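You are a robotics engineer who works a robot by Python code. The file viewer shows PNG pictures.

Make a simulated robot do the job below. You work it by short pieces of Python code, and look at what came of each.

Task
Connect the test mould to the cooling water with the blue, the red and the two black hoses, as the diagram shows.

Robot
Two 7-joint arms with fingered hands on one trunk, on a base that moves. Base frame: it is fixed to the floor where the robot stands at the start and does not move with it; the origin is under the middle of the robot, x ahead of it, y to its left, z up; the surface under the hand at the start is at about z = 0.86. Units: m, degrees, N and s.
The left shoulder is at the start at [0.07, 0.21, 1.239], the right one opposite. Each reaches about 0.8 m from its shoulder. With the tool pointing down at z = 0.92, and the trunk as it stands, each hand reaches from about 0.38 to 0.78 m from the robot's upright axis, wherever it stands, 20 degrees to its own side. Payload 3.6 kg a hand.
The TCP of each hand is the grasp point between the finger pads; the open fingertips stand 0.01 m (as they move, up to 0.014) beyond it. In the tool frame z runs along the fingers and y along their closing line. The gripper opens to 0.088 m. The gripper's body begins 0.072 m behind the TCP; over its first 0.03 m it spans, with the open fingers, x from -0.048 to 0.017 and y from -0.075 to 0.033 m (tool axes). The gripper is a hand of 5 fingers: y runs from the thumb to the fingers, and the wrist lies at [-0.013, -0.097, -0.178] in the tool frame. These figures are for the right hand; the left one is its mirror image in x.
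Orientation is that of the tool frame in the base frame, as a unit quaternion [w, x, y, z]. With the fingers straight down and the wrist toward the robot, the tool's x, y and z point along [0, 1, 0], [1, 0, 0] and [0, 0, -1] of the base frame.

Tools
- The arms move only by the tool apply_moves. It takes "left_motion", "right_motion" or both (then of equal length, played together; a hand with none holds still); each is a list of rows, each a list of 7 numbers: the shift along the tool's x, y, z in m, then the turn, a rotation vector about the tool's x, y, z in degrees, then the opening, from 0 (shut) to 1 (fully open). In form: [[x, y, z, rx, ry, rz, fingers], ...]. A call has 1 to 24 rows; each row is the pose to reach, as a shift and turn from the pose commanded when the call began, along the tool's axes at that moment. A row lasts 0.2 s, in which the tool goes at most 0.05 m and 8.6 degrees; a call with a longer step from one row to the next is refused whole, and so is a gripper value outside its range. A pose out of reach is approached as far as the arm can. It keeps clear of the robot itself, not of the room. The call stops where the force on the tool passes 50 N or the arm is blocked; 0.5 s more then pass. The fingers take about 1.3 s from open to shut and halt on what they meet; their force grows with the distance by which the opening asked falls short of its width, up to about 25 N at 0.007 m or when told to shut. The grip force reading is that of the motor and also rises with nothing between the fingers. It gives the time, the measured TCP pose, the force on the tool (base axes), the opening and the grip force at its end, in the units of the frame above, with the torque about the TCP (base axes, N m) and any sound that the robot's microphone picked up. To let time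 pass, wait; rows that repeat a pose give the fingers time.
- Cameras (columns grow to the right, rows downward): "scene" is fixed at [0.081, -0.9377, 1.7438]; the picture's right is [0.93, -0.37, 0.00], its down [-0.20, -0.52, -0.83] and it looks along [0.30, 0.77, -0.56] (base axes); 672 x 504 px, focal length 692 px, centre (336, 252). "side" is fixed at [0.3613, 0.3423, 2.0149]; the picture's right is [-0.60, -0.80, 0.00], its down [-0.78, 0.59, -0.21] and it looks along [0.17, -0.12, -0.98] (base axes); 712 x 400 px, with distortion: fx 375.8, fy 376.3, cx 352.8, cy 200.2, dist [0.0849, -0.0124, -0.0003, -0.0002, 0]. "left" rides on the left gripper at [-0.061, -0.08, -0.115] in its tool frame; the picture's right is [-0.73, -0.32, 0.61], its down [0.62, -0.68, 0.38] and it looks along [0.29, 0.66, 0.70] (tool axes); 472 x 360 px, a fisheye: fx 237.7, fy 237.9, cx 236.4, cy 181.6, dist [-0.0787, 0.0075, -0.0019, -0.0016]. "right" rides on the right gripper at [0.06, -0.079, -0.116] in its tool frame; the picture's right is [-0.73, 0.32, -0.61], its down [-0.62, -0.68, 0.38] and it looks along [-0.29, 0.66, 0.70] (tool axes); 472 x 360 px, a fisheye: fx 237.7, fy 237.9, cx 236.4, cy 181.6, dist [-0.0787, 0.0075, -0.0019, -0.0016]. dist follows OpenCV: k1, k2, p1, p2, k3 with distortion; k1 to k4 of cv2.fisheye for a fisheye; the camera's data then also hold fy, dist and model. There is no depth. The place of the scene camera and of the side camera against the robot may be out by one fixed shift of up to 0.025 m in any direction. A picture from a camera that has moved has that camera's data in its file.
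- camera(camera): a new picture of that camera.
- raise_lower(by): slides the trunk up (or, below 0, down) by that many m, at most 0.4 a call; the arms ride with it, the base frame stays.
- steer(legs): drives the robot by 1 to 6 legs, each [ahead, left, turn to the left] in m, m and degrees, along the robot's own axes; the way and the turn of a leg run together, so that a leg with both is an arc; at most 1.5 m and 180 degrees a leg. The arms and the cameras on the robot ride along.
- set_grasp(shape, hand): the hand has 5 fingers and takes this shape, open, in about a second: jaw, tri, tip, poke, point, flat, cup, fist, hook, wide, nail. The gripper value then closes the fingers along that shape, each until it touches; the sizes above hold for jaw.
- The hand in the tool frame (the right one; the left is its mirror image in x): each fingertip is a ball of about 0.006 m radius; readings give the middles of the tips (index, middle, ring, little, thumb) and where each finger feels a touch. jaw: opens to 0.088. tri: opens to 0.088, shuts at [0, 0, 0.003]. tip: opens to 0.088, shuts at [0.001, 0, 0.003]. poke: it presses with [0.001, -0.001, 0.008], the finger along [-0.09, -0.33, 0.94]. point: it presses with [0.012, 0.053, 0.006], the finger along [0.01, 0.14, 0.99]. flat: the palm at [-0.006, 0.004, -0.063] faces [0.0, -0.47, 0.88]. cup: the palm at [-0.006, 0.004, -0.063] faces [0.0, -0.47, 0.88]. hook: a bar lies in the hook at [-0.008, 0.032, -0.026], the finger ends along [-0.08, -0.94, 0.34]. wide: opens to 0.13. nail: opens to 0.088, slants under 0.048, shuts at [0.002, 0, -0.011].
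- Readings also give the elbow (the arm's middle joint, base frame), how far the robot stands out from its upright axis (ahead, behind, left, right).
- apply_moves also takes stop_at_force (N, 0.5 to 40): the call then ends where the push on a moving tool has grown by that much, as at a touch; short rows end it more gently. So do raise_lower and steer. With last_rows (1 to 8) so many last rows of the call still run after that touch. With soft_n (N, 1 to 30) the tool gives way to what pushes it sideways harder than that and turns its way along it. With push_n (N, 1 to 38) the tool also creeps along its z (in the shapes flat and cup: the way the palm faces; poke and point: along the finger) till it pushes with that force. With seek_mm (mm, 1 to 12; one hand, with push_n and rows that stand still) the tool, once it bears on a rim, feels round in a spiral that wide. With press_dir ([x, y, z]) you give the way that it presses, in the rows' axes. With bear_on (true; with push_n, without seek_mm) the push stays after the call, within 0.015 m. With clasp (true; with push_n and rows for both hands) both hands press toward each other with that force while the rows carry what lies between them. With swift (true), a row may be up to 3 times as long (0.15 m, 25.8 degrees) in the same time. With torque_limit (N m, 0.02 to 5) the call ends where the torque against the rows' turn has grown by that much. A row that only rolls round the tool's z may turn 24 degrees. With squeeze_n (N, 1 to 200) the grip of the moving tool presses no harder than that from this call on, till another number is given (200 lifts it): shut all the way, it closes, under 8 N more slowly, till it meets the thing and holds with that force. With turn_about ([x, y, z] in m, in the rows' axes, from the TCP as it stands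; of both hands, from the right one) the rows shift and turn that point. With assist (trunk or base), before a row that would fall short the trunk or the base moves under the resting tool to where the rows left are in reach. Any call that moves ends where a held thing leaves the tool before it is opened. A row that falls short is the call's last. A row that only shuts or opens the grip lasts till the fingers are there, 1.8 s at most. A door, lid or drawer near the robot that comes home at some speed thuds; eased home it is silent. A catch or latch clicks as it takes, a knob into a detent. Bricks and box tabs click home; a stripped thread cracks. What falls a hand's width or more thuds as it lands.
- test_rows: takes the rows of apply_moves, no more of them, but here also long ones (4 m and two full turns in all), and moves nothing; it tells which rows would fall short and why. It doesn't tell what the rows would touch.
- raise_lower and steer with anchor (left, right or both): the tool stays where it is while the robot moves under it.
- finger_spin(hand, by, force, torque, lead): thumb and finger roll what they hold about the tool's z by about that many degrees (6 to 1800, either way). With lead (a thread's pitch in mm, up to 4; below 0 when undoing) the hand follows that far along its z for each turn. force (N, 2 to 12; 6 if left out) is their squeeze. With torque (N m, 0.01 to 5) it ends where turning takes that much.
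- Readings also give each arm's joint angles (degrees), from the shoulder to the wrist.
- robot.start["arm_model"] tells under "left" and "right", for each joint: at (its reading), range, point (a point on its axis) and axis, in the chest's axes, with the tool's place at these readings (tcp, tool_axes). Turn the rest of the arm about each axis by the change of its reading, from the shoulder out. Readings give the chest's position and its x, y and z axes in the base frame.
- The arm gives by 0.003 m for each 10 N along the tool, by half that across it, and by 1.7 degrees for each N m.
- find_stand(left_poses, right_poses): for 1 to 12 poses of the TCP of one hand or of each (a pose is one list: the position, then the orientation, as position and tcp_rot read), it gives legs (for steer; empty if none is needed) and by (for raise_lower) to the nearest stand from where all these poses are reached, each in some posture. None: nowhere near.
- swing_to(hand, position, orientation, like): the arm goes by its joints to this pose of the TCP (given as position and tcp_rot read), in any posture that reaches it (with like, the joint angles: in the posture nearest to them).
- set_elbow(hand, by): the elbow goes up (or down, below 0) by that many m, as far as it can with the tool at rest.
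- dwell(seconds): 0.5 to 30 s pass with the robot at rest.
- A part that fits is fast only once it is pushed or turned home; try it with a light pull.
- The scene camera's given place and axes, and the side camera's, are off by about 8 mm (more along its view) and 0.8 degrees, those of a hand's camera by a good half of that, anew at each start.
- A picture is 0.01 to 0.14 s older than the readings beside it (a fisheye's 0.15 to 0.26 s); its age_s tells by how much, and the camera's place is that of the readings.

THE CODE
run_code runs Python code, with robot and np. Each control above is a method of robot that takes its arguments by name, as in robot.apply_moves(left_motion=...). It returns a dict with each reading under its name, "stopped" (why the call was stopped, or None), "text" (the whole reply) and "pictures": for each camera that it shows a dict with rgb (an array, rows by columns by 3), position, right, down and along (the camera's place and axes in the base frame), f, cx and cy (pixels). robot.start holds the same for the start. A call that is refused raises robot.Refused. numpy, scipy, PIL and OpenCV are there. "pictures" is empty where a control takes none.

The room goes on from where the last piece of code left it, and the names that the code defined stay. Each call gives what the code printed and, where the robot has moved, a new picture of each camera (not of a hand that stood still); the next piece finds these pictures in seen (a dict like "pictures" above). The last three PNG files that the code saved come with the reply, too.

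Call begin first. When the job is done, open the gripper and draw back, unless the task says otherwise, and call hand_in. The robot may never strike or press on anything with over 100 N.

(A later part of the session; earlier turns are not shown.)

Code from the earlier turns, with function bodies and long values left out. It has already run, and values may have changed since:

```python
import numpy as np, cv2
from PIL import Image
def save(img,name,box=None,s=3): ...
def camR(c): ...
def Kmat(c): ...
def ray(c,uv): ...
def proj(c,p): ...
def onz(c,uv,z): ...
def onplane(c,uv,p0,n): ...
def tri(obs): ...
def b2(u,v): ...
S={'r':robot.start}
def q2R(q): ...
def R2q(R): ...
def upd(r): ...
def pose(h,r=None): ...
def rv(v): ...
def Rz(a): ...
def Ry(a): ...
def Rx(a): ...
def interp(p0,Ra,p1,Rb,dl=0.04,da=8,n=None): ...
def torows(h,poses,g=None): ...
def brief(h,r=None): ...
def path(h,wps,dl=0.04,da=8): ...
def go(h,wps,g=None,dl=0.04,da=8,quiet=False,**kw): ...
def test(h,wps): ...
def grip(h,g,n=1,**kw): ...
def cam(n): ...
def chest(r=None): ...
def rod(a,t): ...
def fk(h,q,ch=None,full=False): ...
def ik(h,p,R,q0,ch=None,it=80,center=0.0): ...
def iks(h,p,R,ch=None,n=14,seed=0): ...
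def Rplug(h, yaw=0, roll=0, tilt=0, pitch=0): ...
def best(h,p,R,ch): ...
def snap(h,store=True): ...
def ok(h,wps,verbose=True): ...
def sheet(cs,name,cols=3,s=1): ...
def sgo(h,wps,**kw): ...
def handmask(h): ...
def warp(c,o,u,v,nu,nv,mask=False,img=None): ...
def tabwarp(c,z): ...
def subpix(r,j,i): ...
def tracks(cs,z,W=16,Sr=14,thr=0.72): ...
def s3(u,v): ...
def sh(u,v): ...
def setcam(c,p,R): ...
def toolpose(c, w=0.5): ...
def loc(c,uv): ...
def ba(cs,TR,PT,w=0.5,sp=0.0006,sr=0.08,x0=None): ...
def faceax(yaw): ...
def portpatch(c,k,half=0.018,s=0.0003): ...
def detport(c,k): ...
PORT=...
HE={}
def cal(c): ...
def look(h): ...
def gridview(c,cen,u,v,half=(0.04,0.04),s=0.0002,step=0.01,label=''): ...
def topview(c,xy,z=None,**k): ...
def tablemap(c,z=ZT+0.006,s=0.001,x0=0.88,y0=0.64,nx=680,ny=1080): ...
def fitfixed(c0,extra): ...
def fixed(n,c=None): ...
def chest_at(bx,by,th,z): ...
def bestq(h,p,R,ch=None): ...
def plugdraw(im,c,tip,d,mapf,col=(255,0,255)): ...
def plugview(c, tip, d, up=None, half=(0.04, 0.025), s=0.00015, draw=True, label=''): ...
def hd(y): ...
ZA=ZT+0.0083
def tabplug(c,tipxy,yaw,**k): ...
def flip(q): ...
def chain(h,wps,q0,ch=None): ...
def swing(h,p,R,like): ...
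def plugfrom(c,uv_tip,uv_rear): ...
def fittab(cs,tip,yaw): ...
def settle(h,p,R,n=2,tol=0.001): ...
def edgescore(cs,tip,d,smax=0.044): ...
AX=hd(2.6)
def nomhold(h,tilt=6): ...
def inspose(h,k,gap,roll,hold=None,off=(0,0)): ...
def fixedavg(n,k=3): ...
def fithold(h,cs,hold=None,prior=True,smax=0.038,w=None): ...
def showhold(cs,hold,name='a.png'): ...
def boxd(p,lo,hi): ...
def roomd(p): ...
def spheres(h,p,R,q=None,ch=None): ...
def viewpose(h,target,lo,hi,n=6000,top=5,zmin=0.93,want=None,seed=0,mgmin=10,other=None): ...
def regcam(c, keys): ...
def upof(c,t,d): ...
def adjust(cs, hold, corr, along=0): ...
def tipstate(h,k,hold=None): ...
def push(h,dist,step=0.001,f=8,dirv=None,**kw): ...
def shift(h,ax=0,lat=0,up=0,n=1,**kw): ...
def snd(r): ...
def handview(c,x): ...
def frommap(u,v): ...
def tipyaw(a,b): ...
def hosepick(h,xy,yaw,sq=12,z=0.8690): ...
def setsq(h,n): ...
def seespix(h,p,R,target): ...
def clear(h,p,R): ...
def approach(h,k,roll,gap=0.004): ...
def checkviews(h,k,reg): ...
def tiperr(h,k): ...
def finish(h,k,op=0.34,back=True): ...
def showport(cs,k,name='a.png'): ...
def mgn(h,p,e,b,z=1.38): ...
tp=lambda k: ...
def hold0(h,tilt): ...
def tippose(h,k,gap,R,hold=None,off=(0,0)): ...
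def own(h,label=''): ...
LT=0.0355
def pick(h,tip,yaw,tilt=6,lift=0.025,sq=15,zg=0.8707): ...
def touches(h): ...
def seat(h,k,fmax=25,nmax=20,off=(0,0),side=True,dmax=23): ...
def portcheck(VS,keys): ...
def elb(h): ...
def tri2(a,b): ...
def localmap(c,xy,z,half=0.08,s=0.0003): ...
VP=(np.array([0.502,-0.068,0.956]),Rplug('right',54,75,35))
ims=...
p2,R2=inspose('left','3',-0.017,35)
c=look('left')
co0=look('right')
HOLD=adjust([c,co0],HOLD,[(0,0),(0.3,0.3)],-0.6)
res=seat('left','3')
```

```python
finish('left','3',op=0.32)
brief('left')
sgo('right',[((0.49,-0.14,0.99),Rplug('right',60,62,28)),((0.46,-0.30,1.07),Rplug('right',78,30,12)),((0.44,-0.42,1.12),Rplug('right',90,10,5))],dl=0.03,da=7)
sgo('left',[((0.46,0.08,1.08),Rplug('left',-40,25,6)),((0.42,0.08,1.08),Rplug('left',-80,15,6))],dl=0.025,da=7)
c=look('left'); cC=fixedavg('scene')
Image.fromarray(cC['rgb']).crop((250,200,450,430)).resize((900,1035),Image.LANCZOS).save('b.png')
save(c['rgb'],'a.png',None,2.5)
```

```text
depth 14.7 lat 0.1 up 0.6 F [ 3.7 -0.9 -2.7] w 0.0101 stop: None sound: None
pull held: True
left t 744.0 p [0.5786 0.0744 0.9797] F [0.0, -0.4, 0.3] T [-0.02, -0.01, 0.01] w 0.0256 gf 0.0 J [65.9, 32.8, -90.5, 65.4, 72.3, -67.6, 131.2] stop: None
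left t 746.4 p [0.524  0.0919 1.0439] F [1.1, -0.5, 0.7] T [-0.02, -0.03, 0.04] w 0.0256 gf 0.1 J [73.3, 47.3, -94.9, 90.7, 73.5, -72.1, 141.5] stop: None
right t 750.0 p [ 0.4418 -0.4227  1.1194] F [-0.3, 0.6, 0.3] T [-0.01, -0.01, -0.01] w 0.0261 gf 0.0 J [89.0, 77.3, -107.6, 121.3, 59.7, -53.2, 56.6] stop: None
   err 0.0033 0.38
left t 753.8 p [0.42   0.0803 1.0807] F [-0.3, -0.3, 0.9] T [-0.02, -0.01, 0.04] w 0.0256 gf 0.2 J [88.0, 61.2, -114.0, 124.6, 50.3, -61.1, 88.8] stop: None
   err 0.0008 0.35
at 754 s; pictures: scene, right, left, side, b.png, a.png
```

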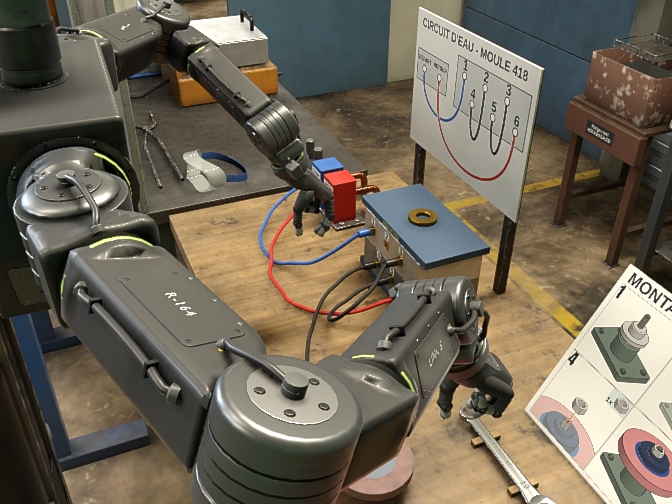

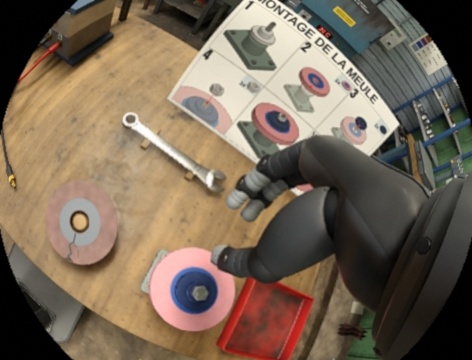

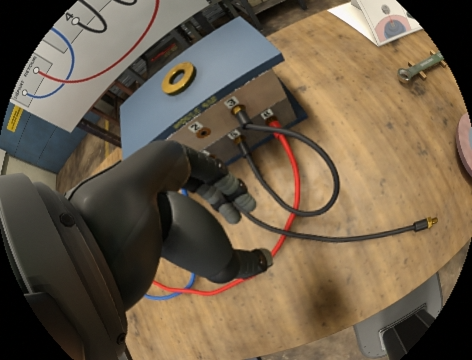

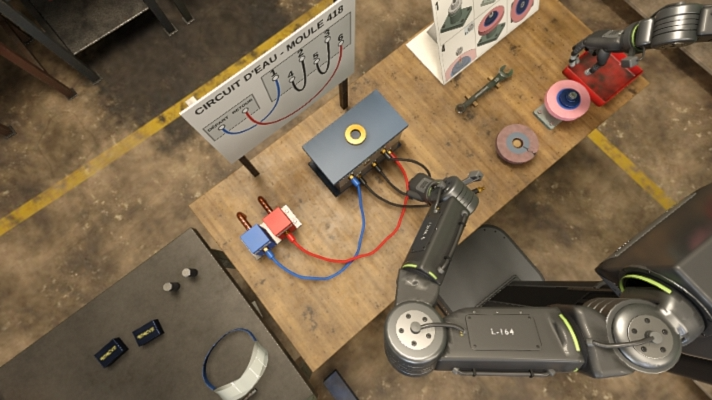

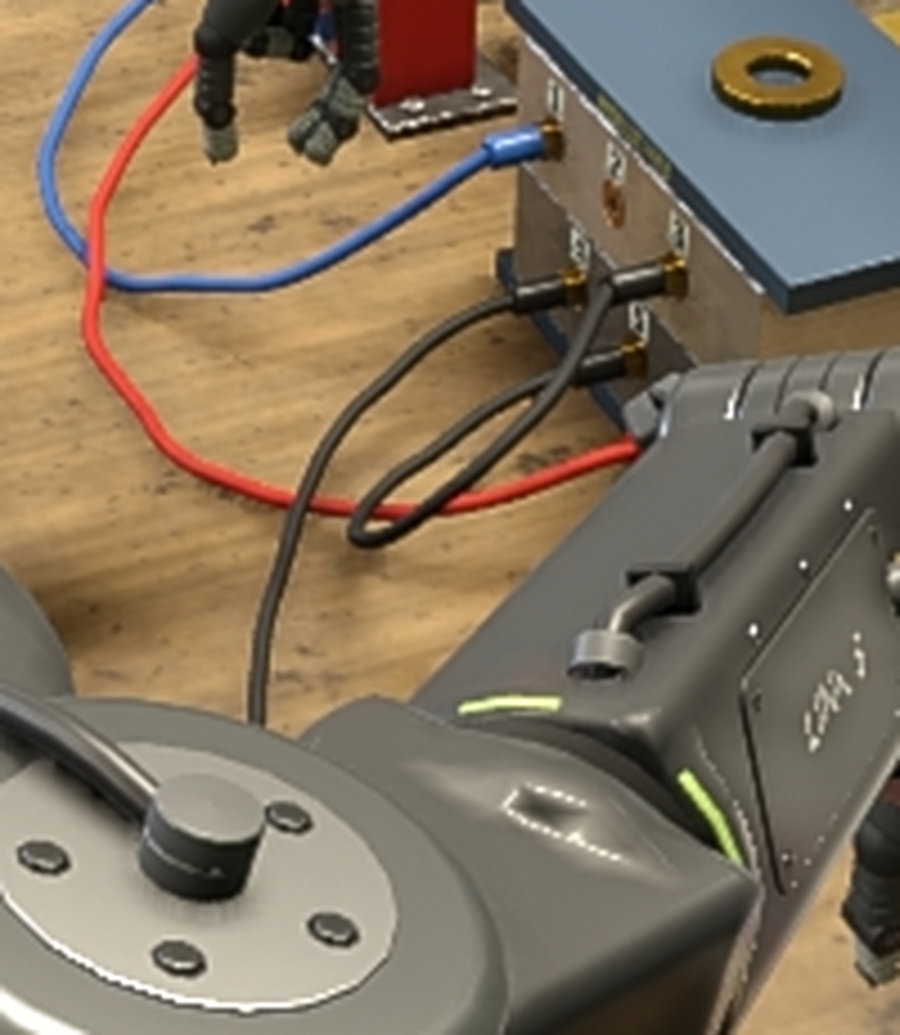

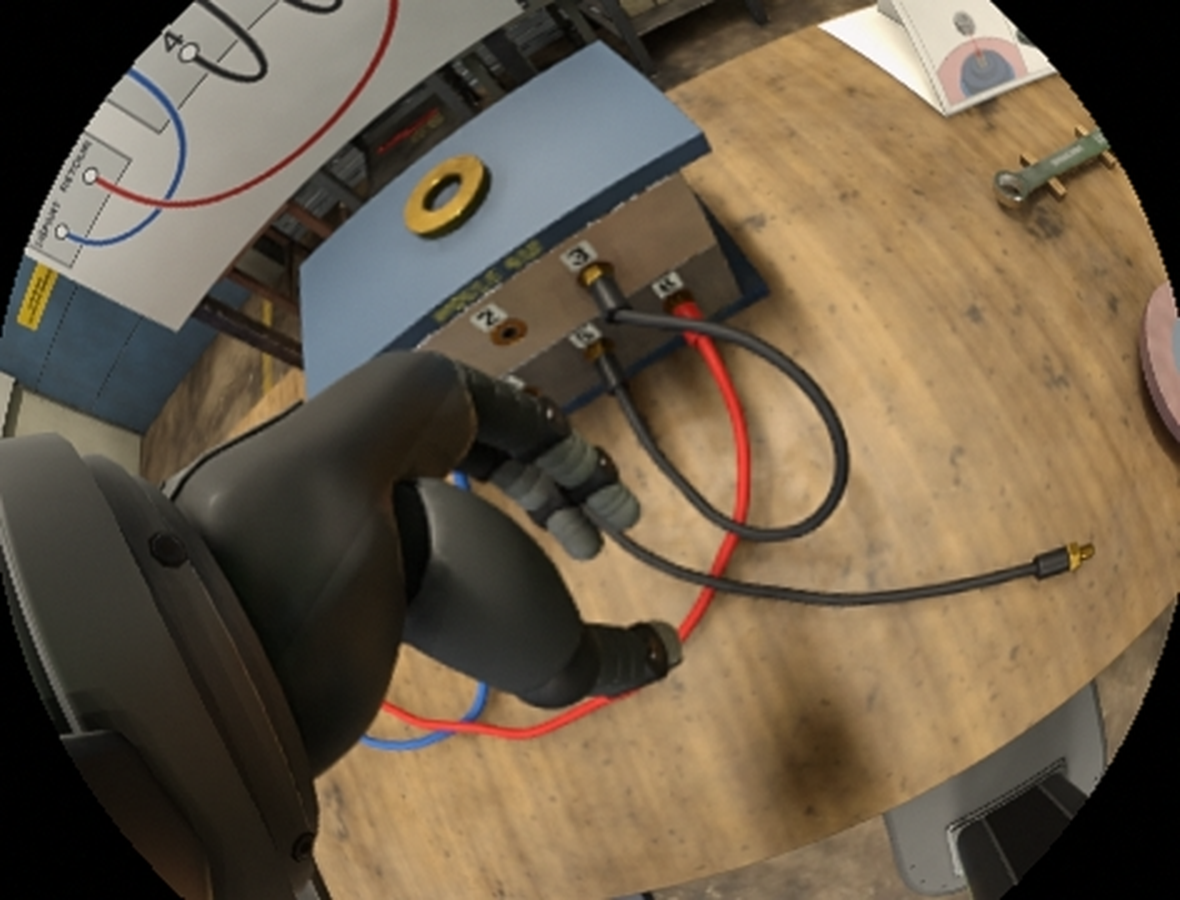

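```python
HOLD=hold0('left',6)
tB,yB=fittab([c],np.array([0.338,-0.146,ZA]),-104)
gB=tB-hd(yB)*LT; gB[2]=0.8707
wps=[((0.38,-0.06,1.0),Rplug('left',-100,5,6)),(gB+[0,0,0.04],Rplug('left',yB,0,6))]
carry=[((0.36,-0.10,0.93),Rplug('left',-98,3,6)),((0.40,-0.04,0.98),Rplug('left',-68,18,6)),((0.455,0.06,1.0),Rplug('left',-30,22,6)),((0.505,0.12,0.99),Rplug('left',-4,20,6)),inspose('left','2',0.03,18),inspose('left','2',-0.017,18)]
allw=wps+[(gB,Rplug('left',yB,0,6))]+carry
chain('left',[pose('left')]+allw,S['r']['left_joint angles'],chest()); print(ok('left',allw),[clear('left',np.array(p),R) for p,R in allw])
sgo('left',wps,dl=0.025,da=6); grip('left',0.34,1)
c=look('left'); tB2,yB2=fittab([c],tB,yB)
sheet([tabplug(c,tB2,yB2),tabplug(c,tB2,yB2,draw=False)],'a.png',2,1.3)
```

```text
plug [ 0.3397 -0.1361  0.8688] -106.0 score 776
0 [0.4202 0.0802 1.0806] 20 [  88.   61. -114.  124.   51.  -61.   88.] [0.23 0.34 1.39]
1 [ 0.38 -0.06  1.  ] 17 [  70.   38. -115.  121.   20.  -64.  100.] [0.3  0.25 1.31]
2 [ 0.3495 -0.102   0.9107] 18 [  49.   31. -110.  108.   -1.  -61.   98.] [0.26 0.22 1.22]
3 [ 0.3495 -0.102   0.8707] 26 [  42.   29. -106.  100.   -5.  -55.   96.] [0.24 0.21 1.19]
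4 [ 0.36 -0.1   0.93] 13 [ 45.  32. -99. 110.   5. -68.  94.] [0.25 0.22 1.2 ]
5 [ 0.4  -0.04  0.98] 10 [  74.   33. -116.  111.   41.  -67.  121.] [0.32 0.23 1.32]
6 [0.455 0.06  1.   ] 16 [  83.   42. -120.  105.   58.  -65.  139.] [0.3  0.27 1.36]
7 [0.505 0.12  0.99 ] 15 [  83.   40. -120.   90.   67.  -66.  150.] [0.3  0.26 1.36]
8 [0.5332 0.1312 0.9778] 15 [  81.   36. -120.   79.   70.  -66.  150.] [0.32 0.24 1.35]
9 [0.5802 0.1333 0.9778] 17 [  79.   29. -119.   63.   77.  -64.  140.] [0.33 0.21 1.34]
True [(np.float64(0.114), np.float64(0.255)), (np.float64(0.025), np.float64(0.294)), (np.float64(-0.015), np.float64(0.315)), (np.float64(0.045), np.float64(0.264)), (np.float64(0.094), np.float64(0.243)), (np.float64(0.097), np.float64(0.344)), (np.float64(0.06), np.float64(0.389)), (np.float64(0.034), np.float64(0.399)), (np.float64(-0.013), np.float64(0.414))]
left t 757.3 p [ 0.3492 -0.1029  0.9117] F [0.9, 0.1, -0.8] T [0.03, -0.03, 0.01] w 0.0257 gf 0.2 J [57.6, 27.9, -120.1, 109.2, 0.2, -61.4, 107.6] stop: None
   err 0.0014 0.16
plug [ 0.3412 -0.1368  0.8688] -104.3 score 725
at 758 s; pictures: scene, left, side, a.png
```

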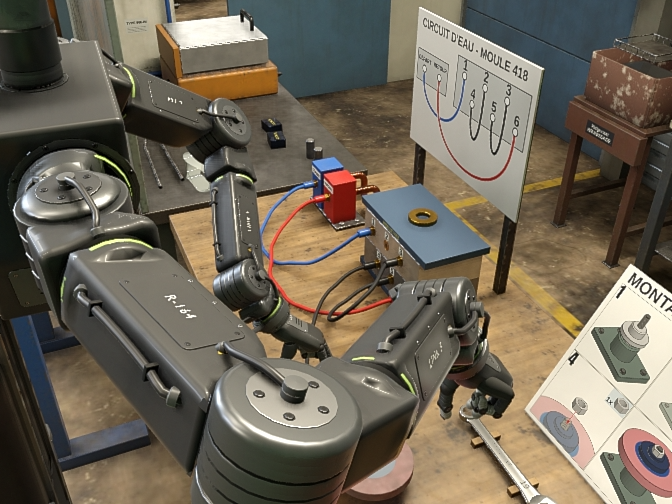

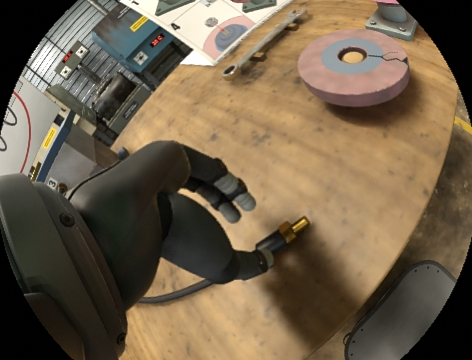

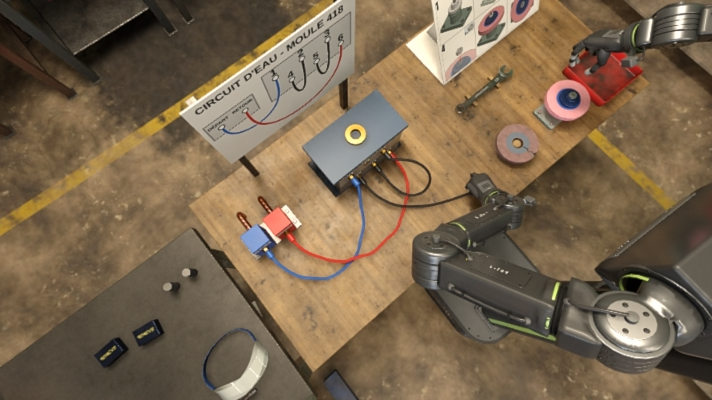

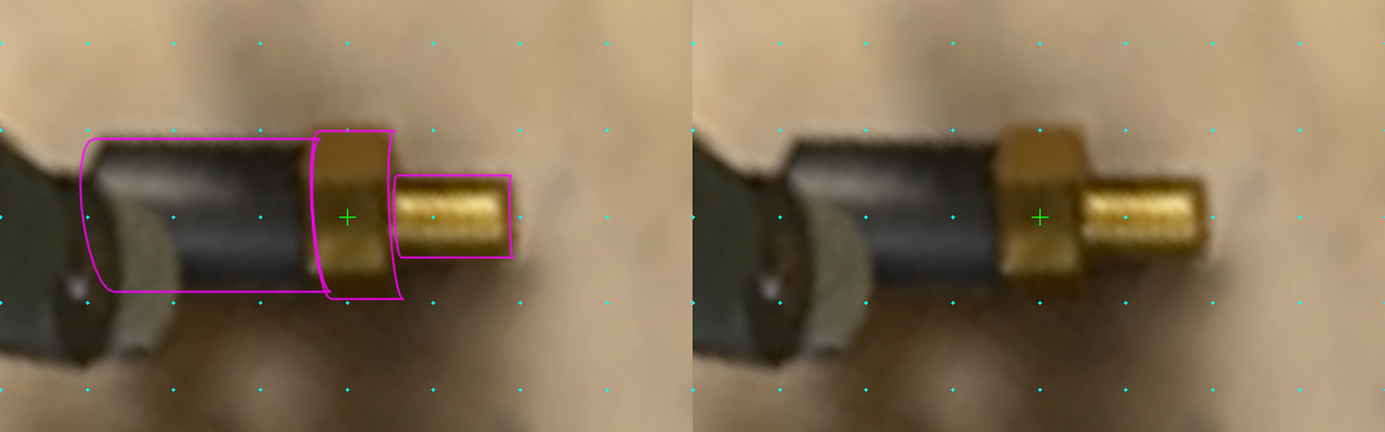

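```python
pick('left',tB2-hd(yB2)*0.0003,yB2)
im0=own('left','picked')
sgo('left',carry[:3],dl=0.015,da=5)
im1=own('left','turned'); sheet([im0,im1],'a.png',2,1.5)
```

```text
left t 762.0 p [ 0.352  -0.1012  0.8708] F [0.5, -0.3, 0.4] T [0.0, 0.02, 0.0] w 0.0278 gf 0.1 J [52.7, 25.2, -119.9, 100.1, -3.6, -58.0, 110.4] stop: stopped in row 3 (left hand): the force on the tool changed by as much as was asked; the commanded pose now lies on the row's line, as far along as the tool got
   err 0.0022 0.27
touch None
before closing [-0.0003 -0.0003  0.002 ] [[-0.0076, 0.0211, 0.0037], [0.0071, 0.0211, 0.0024], [0.0212, -0.0062, -0.0459], [0.0298, -0.0065, -0.0521], [0.0005, -0.0219, 0.0032]]
left t 764.5 p [ 0.3488 -0.1025  0.8707] F [0.4, 0.6, 0.2] T [-0.01, 0.0, 0.0] w 0.009 gf 15.1 J [52.4, 25.2, -119.7, 100.3, -3.6, -58.7, 110.6] stop: None
[[-0.0084, 0.0064, 0.0042], [0.0075, 0.0081, 0.0028], None, None, [-0.0001, -0.0084, 0.0034]]
[[-0.0083, 0.0072, 0.0039], [0.0084, 0.0082, 0.003], None, None, [-0.0016, -0.0088, 0.003]] 0.0084
766.3 0.0084 15.0 [-7.6  6.8  3.8  7.9  8.3  2.9 -1.3 -7.9  2.9]
left t 770.5 p [0.4535 0.0593 0.9997] F [0.0, 0.7, -0.7] T [-0.03, -0.07, 0.04] w 0.0086 gf 14.6 J [73.6, 45.6, -107.3, 105.8, 53.5, -71.9, 135.0] stop: None
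   err 0.0017 0.25
771.1 0.0086 15.8 [-6.   7.8  2.6  7.6  6.5  3.7 -1.  -7.5  2.9]
at 771 s; pictures: scene, left, side, a.png
```

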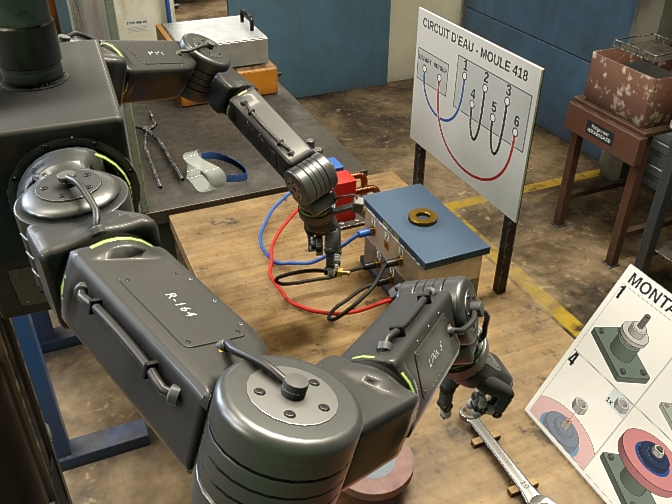

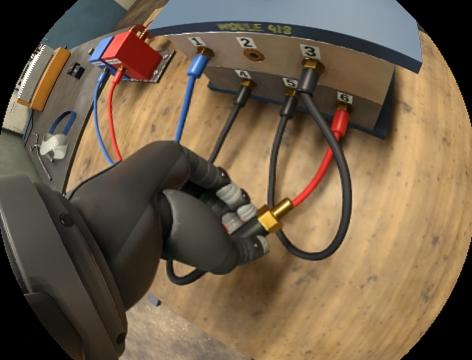

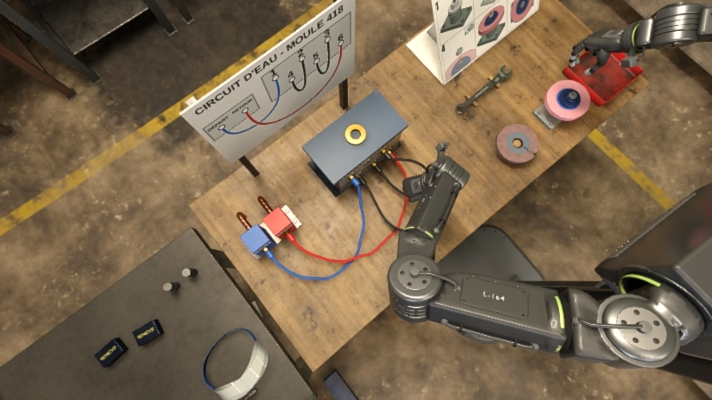

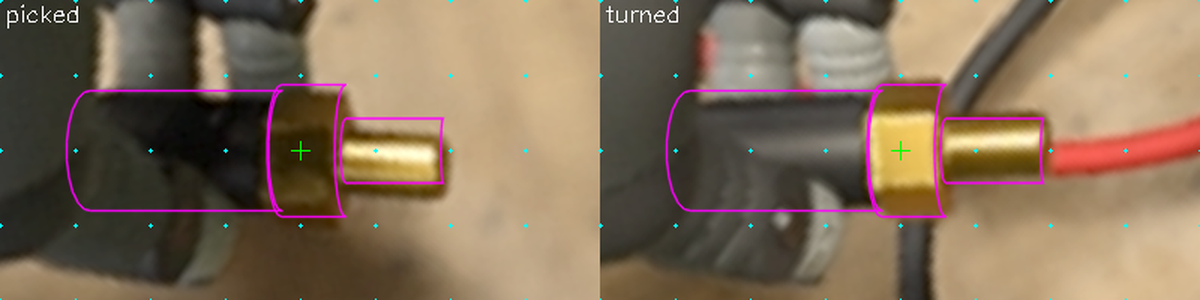

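```python
sgo('left',carry[3:5],dl=0.012,da=4,stop_at_force=5)
tgt=PORT['2']-AX*0.03
VP=(np.array([0.50,-0.05,0.99]),Rplug('right',54,75,35)); p,R=VP; cp=p+R@HE['right'][0]; dv=cp-tgt
print(seespix('right',p,R,tgt),seespix('right',p,R,PORT['2'])[:2],clear('right',p,R),'cam',cp.round(3),'el',np.degrees(np.arctan2(dv[2],-dv[1])).round())
assert clear('right',p,R)[1]>0.05
sgo('right',[((0.46,-0.26,1.07),Rplug('right',78,30,12)),((0.49,-0.14,1.01),Rplug('right',60,62,28))],dl=0.03,da=7); print(elb('right'))
sgo('right',[VP],dl=0.015,da=5,stop_at_force=3)
c=look('left'); co0=look('right')
ims=[plugview(x,PORT[k]+AX*0.0145,AX,upof(x,PORT[k],AX),label=k,draw=dr) for dr in (True,False) for x,k in ((c,'2'),(co0,'2'),(co0,'3'))]
sheet(ims,'b.png',3,1.0)
showhold([c,co0],HOLD); print(S['r']['left_touch'])
```

```text
left t 776.1 p [0.5317 0.1331 0.9771] F [-0.5, -0.2, -0.6] T [0.01, -0.03, -0.01] w 0.0077 gf 15.1 J [70.3, 39.7, -102.2, 80.7, 60.4, -74.7, 146.5] stop: None
   err 0.0025 0.35
(array([ 78., 189.]), np.True_, np.float64(0.284), array([-0.03,  0.9 , -0.43])) (array([ 66., 167.]), np.True_) (np.float64(0.07), np.float64(0.133)) cam [ 0.576 -0.126  1.098] el 25.0
right t 779.5 p [ 0.4904 -0.1398  1.0089] F [0.7, -0.9, 0.1] T [-0.01, 0.02, 0.02] w 0.0261 gf 0.1 J [65.6, 27.4, -95.0, 73.1, 102.7, -52.8, 87.1] stop: None
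   err 0.0012 0.30
[[0.3214, -0.4505, 1.2836]]
right t 783.6 p [ 0.4989 -0.0472  0.9904] F [0.6, 0.4, -0.4] T [-0.03, 0.0, 0.0] w 0.0261 gf 0.0 J [58.4, 14.3, -90.0, 57.7, 111.4, -48.4, 90.2] stop: None
   err 0.0030 0.25
[[-0.0072, 0.0064, 0.0038], [0.0079, 0.0085, 0.0034], None, None, [0.0, -0.0085, 0.003]]
at 785 s; pictures: scene, right, left, side, b.png, a.png
```

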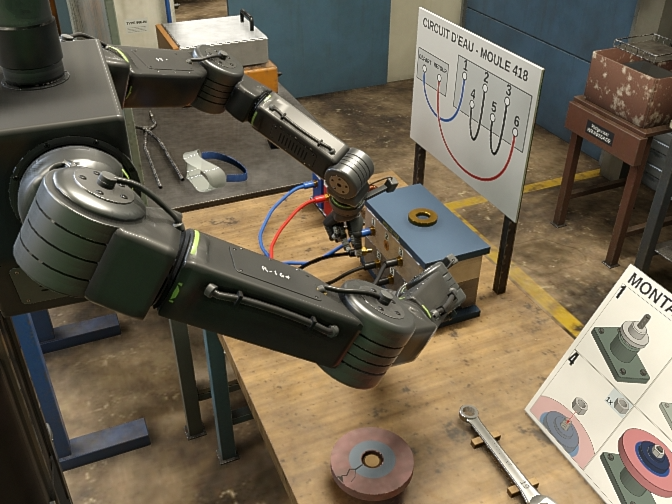

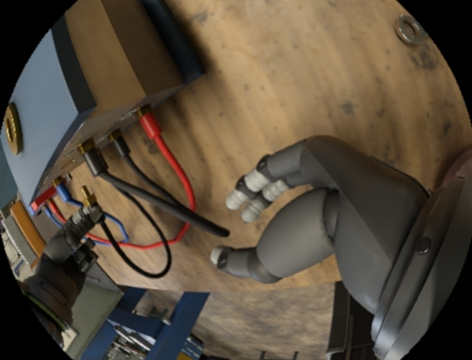

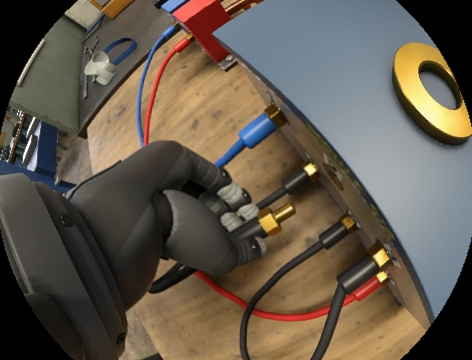

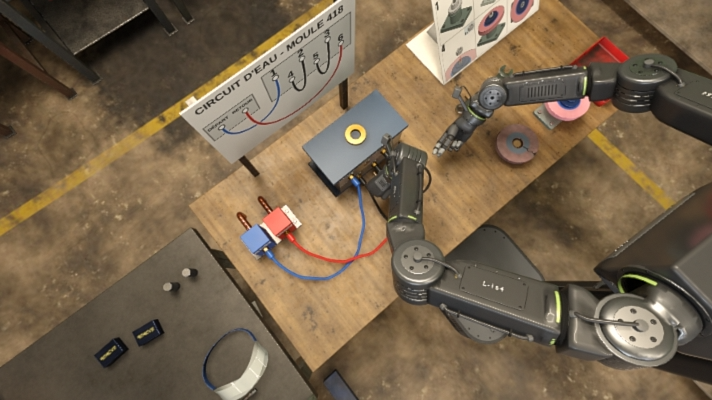

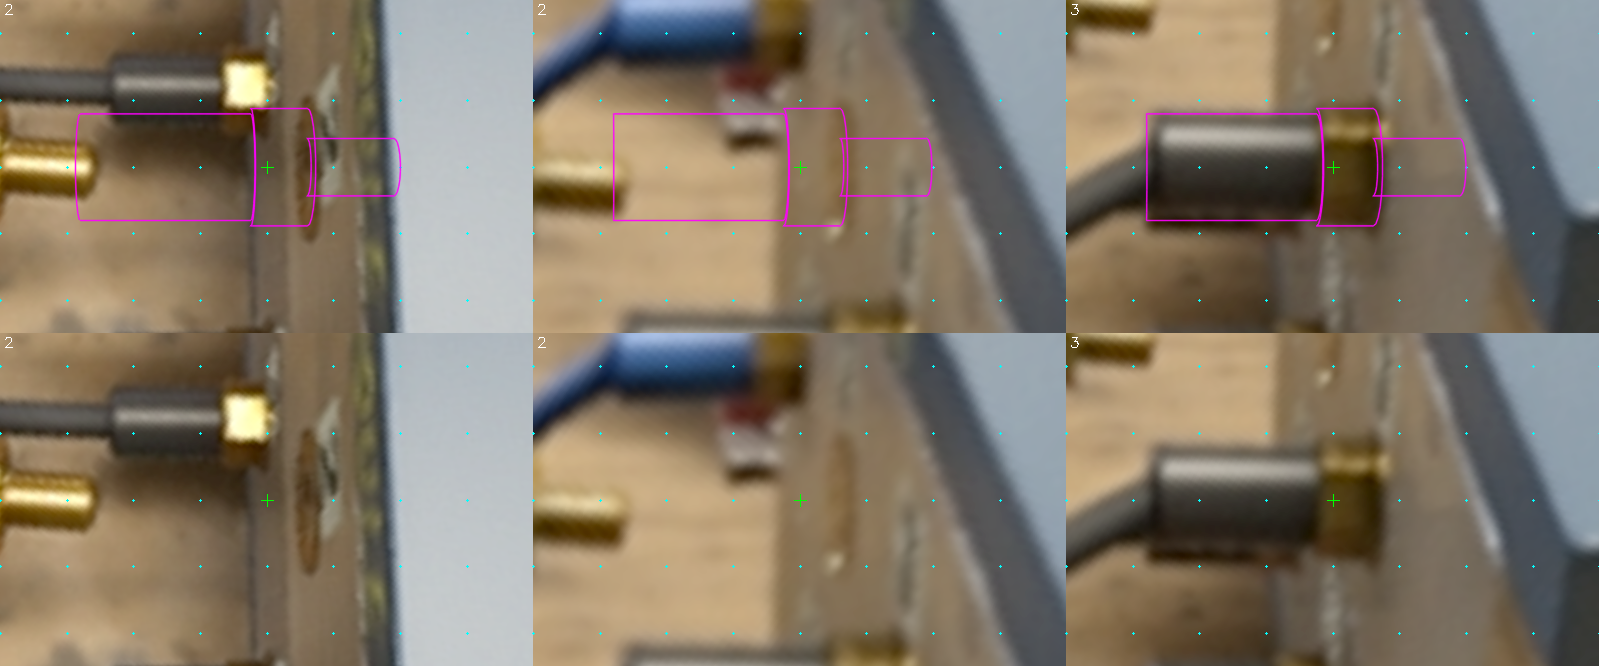

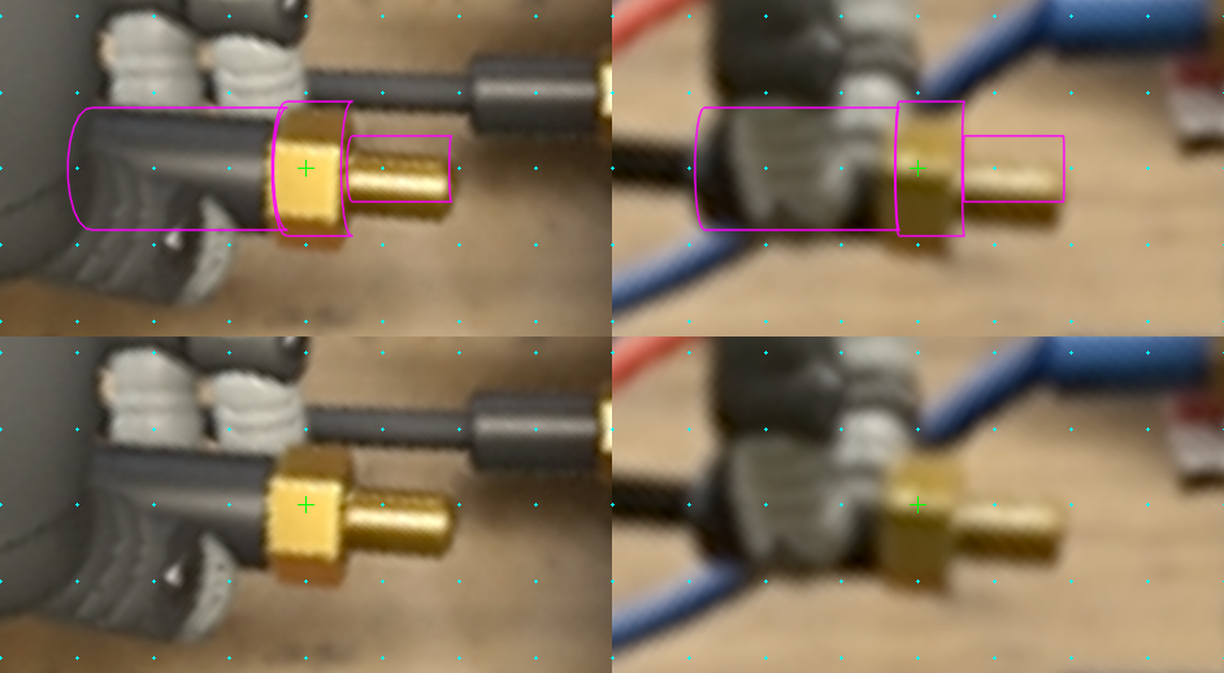

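```python
HOLD=adjust([c,co0],HOLD,[(-2.2,0.1),(-3.4,-0.3)],-0.4)
p2,R2=inspose('left','2',-0.017,19); print(p2,'cam',p2+R2@HE['left'][0],'body',p2+R2@np.array([-0.018,-0.02,-0.07]), ok('left',[(p2,R2)]))
approach('left','2',19,gap=0.005)
c=look('left'); co0=look('right'); showhold([c,co0],HOLD); print(S['r']['left_touch']); brief('left')
```

```text
hold (array([-0.0335, -0.0015,  0.0089]), array([-0.9829, -0.0074,  0.184 ])) | world tip [0.567  0.1315 0.9734] yaw 0.1 pitch -3.8
[0.5802 0.1334 0.9786] cam [0.6181 0.105  1.1278] body [0.585  0.1383 1.0533] True
depth -11.6 lat -0.9 up 0.7 F [-0.5 -0.3 -0.3] w 0.0082 stop: None sound: None
depth -4.9 lat -1.2 up -2.4 F [ 0.  -0.1 -0.1] w 0.0082 stop: None sound: None
[[-0.0081, 0.0063, 0.0051], [0.0084, 0.0081, 0.0036], None, None, [0.0003, -0.0086, 0.003]]
left t 788.4 p [0.5582 0.1315 0.9769] F [-0.6, -0.4, -0.5] T [0.02, 0.0, 0.02] w 0.0082 gf 14.9 J [70.4, 37.2, -101.9, 75.5, 60.2, -71.9, 147.8] stop: None
at 788 s; pictures: scene, left, side, a.png
```

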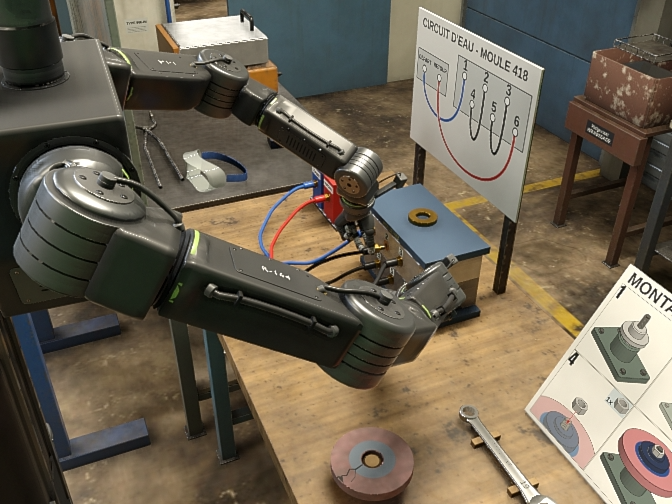

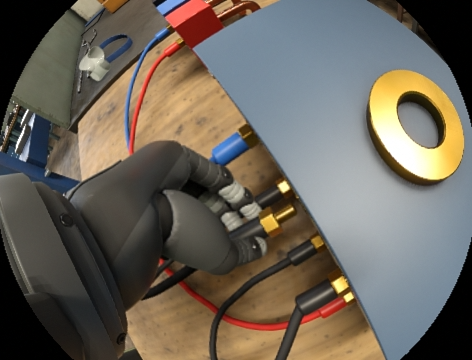

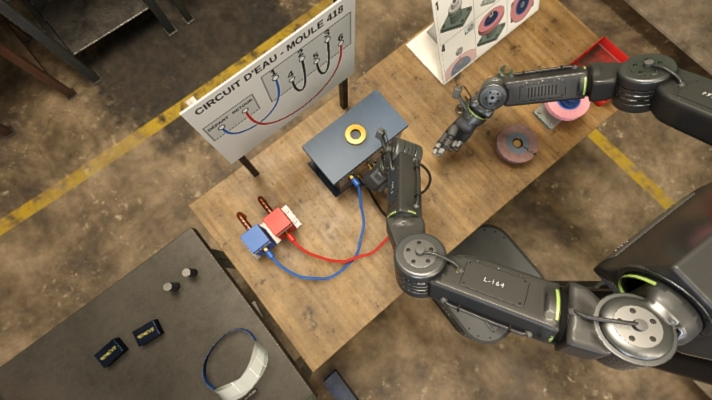

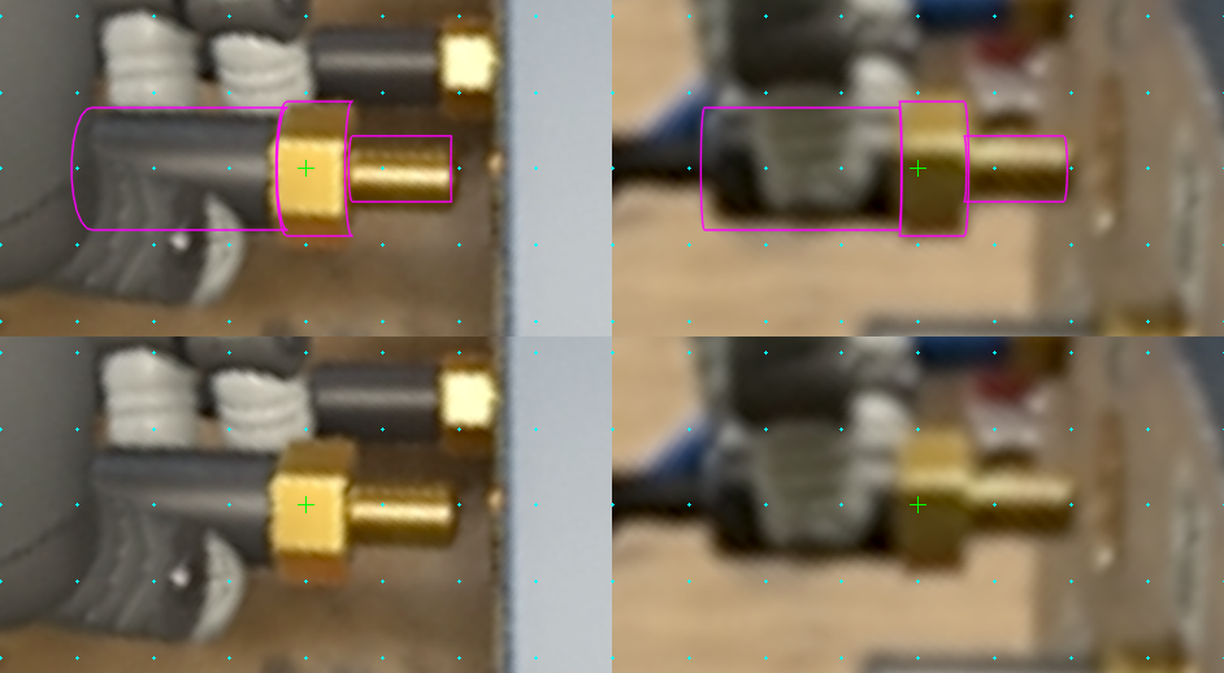

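```python
HOLD=adjust([c,co0],HOLD,[(-0.9,-0.2),(0.0,0.8)],0.3)
p,R=inspose('left','2',0.007,19); go('left',[(p,R)],quiet=True); tipstate('left','2')
p,R=inspose('left','2',0.005,19); go('left',[(p,R)],quiet=True); tipstate('left','2')
res=seat('left','2'); print(res)
```

```text
hold (array([-0.0338, -0.0026,  0.0088]), array([-0.9791, -0.0167,  0.2026])) | world tip [0.5938 0.1303 0.9748] yaw 1.9 pitch -1.3
depth -5.9 lat 2.0 up 0.1 F [-0.6 -0.2 -0.6] w 0.0082 stop: None sound: None
depth -4.9 lat -0.3 up 1.3 F [-0.3 -0.5 -0.4] w 0.0082 stop: None sound: None
[-2.9 -1.3 -2. ] [-0.9, -0.9, -0.2] 0.0082 [-7.2  7.1  4.1  7.2  6.9  2.4 -1.3 -7.9  3.2]
[-0.7 -1.  -0.7] [-0.4, -0.1, 0.4] 0.0082 [-7.2  6.8  2.9  7.   6.6  3.6 -0.6 -7.9  3.3]
[ 0.4 -0.1  0.3] [-0.3, 0.2, 0.2] 0.0085 [-6.5  6.5  4.2  8.   7.6  3.   0.1 -7.6  3.1]
[ 3.6  1.6 -0.6] [-1.1, -0.7, -0.6] 0.0085 [-6.9  6.4  3.2  7.5  6.9  3.1 -0.4 -9.1  3.5]
[ 5.1 -0.5  1.3] [-2.5, 0.5, -0.4] 0.0082 [-7.4  6.3  4.4  7.8  7.   2.7  0.5 -8.3  3.5]
[6.9 0.  0.3] [-5.0, 0.3, 0.3] 0.0082 [-7.1  6.3  4.3  7.6  7.4  2.8  1.9 -9.3  3.7]
[9.7 0.2 0.8] [-6.3, 1.1, -0.5] 0.0082 [-7.2  6.7  4.2  9.4  8.4  3.8  2.  -8.3  2.6]
[10.2  0.4  0.5] [-8.1, 0.1, 0.1] 0.0083 [-7.3  6.5  4.3  9.2  7.8  3.1  0.9 -8.1  2.7]
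[11.7  0.1  0.1] [-12.1, 1.3, -0.4] 0.0083 [-7.5  7.7  4.5  9.1  7.7  3.3  2.3 -8.2  3.5]
[12.5  2.5  0.1] [-14.9, 1.3, 0.3] 0.0089 [-6.6  7.   4.3  8.5  7.6  3.2  2.2 -8.1  3.4]
[14.7  0.3  0.1] [-19.0, 1.9, 2.3] 0.009 [-6.6  6.2  3.8  9.3  7.7  3.4  2.1 -8.1  2.2]
[18.   1.  -0.1] [-17.2, 3.1, 3.9] 0.009 [-5.9  7.9  3.8  8.5  8.3  3.3  3.1 -8.1  3.5]
   SOUND ['heard: snap']
True
at 799 s; pictures: scene, left, side, c.png
```

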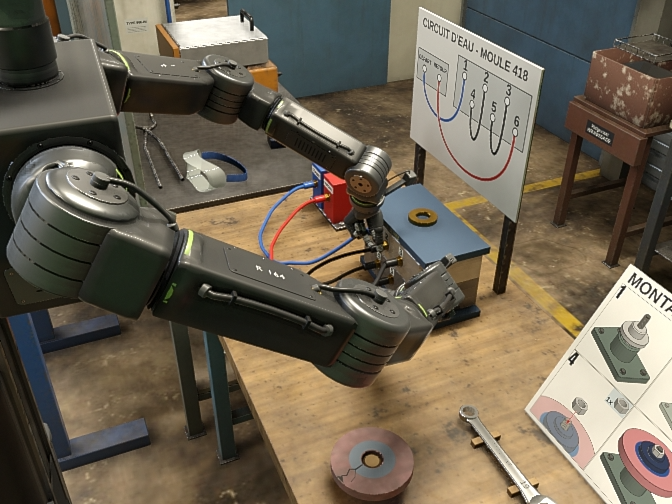

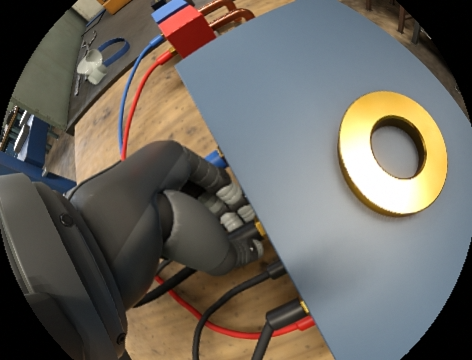

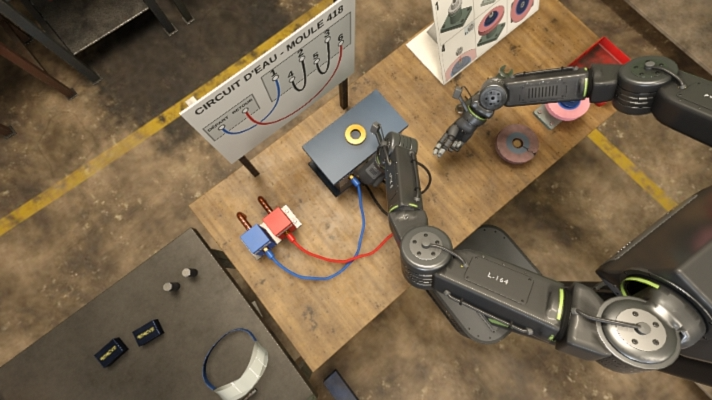

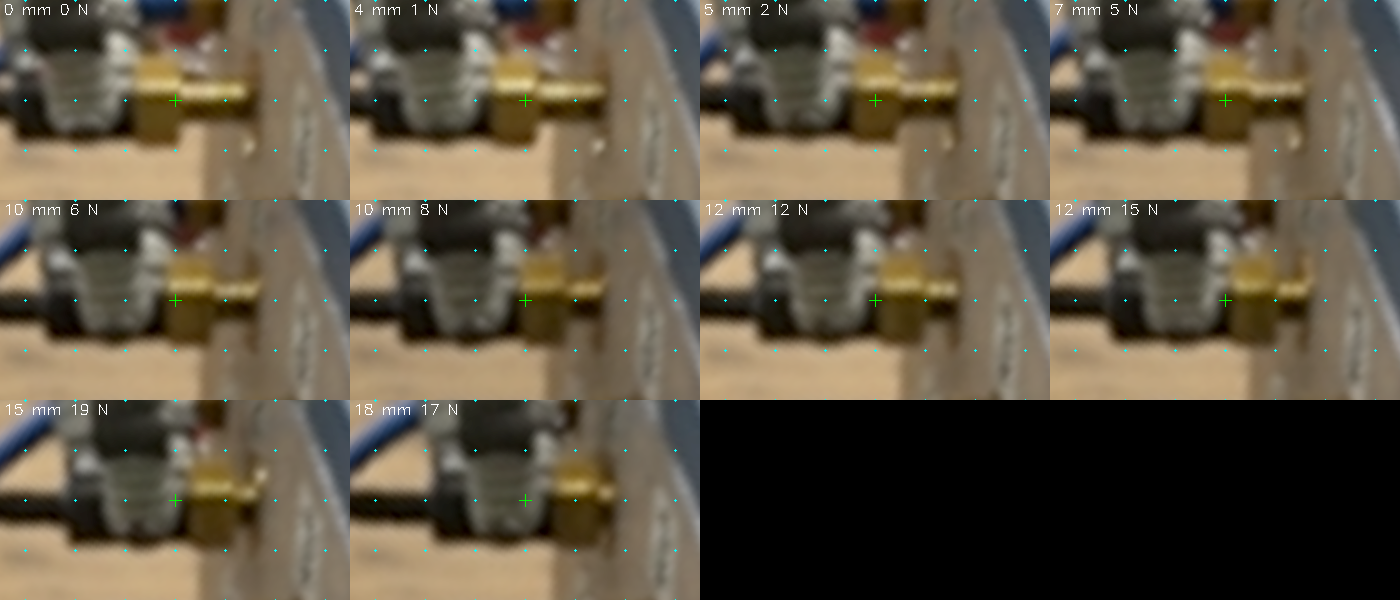

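```python
co0=look('right')
ims=[plugview(co0,PORT[k]+AX*0.0145,AX,upof(co0,PORT[k],AX),label=k,draw=dr) for dr in (True,False) for k in ('2','3','1')]
sheet(ims,'b.png',3,1.0); tipstate('left','2')
```

```text
depth 17.9 lat 0.7 up 0.1 F [-15.8    2.8    3.39] w 0.009 stop: None sound: None
at 799 s; pictures: scene, side, b.png
```

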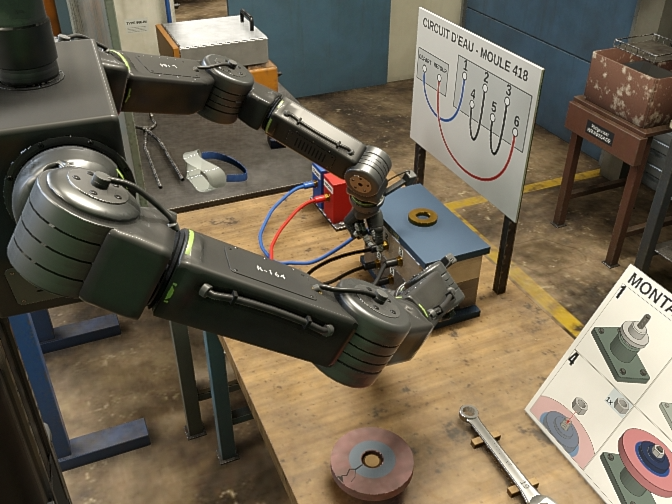

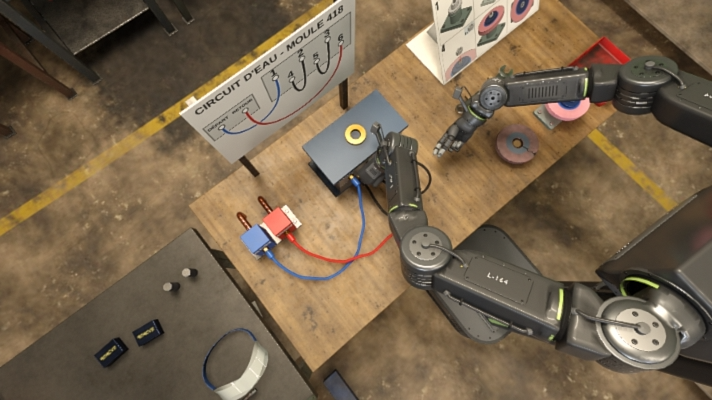

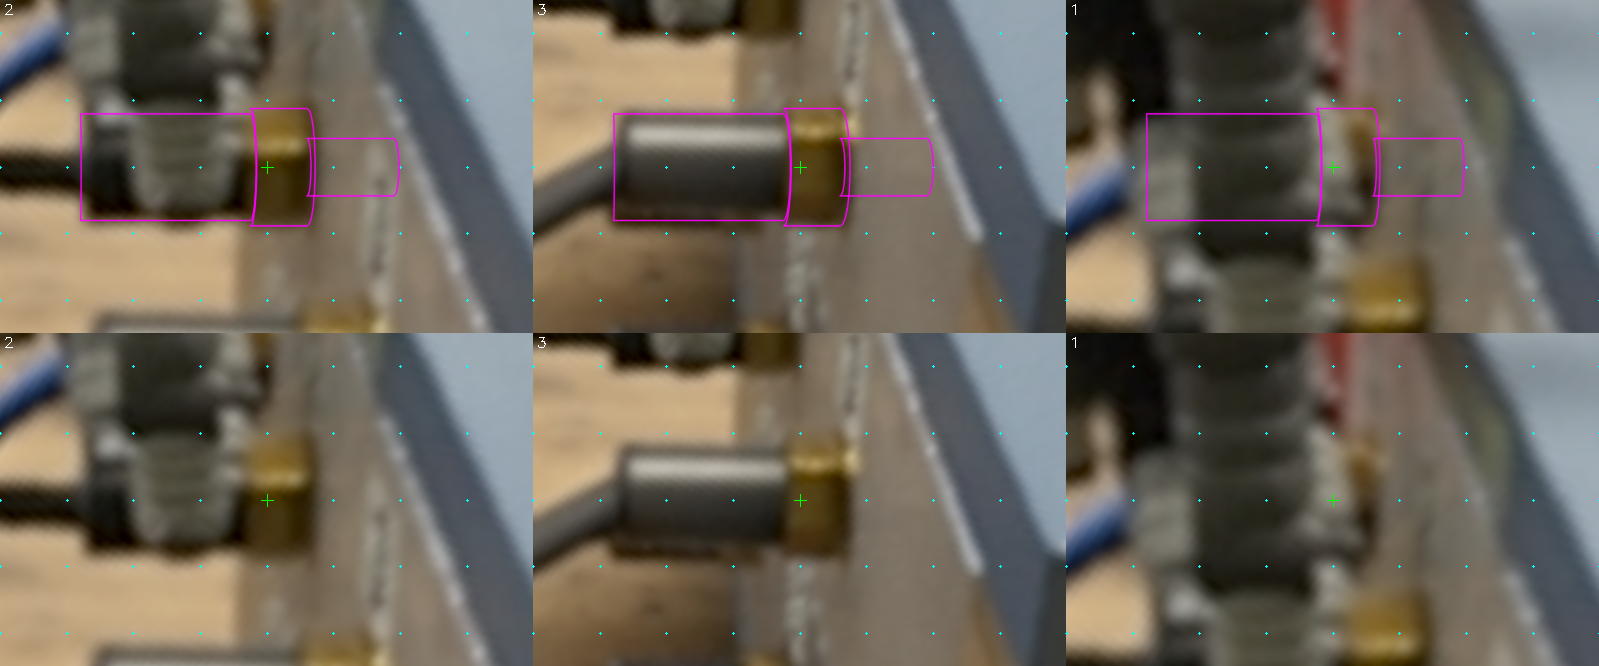

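```python
finish('left','2',op=0.28)
brief('left')
sgo('left',[((0.47,0.16,1.10),Rplug('left',-35,22,6))],dl=0.025,da=7)
co0=look('right')
ims=[plugview(co0,PORT[k]+AX*0.0145,AX,upof(co0,PORT[k],AX),label=k) for k in ('1','2','3','4','5','6')]
sheet(ims,'b.png',3,1.0)
c=look('left'); save(c['rgb'],'a.png',None,2.5)
```

```text
depth 15.0 lat -0.9 up 2.1 F [5.2 2.9 1.8] w 0.0086 stop: None sound: None
pull held: True
left t 804.6 p [0.5781 0.1331 0.9794] F [-0.1, 0.0, 0.5] T [0.01, 0.0, 0.03] w 0.0227 gf 0.1 J [71.0, 34.7, -102.3, 70.8, 60.5, -70.6, 146.9] stop: None
left t 806.9 p [0.5189 0.1406 1.0447] F [-0.1, 0.1, 0.7] T [-0.02, -0.01, 0.02] w 0.0228 gf 0.0 J [85.4, 47.1, -112.5, 97.4, 64.1, -76.0, 157.7] stop: None
left t 808.5 p [0.4699 0.1588 1.0998] F [0.1, -0.3, -0.9] T [-0.02, 0.01, 0.01] w 0.0228 gf 0.1 J [98.0, 61.8, -117.5, 110.8, 69.3, -69.1, 112.4] stop: None
   err 0.0012 0.31
at 810 s; pictures: scene, left, side, b.png, a.png
```

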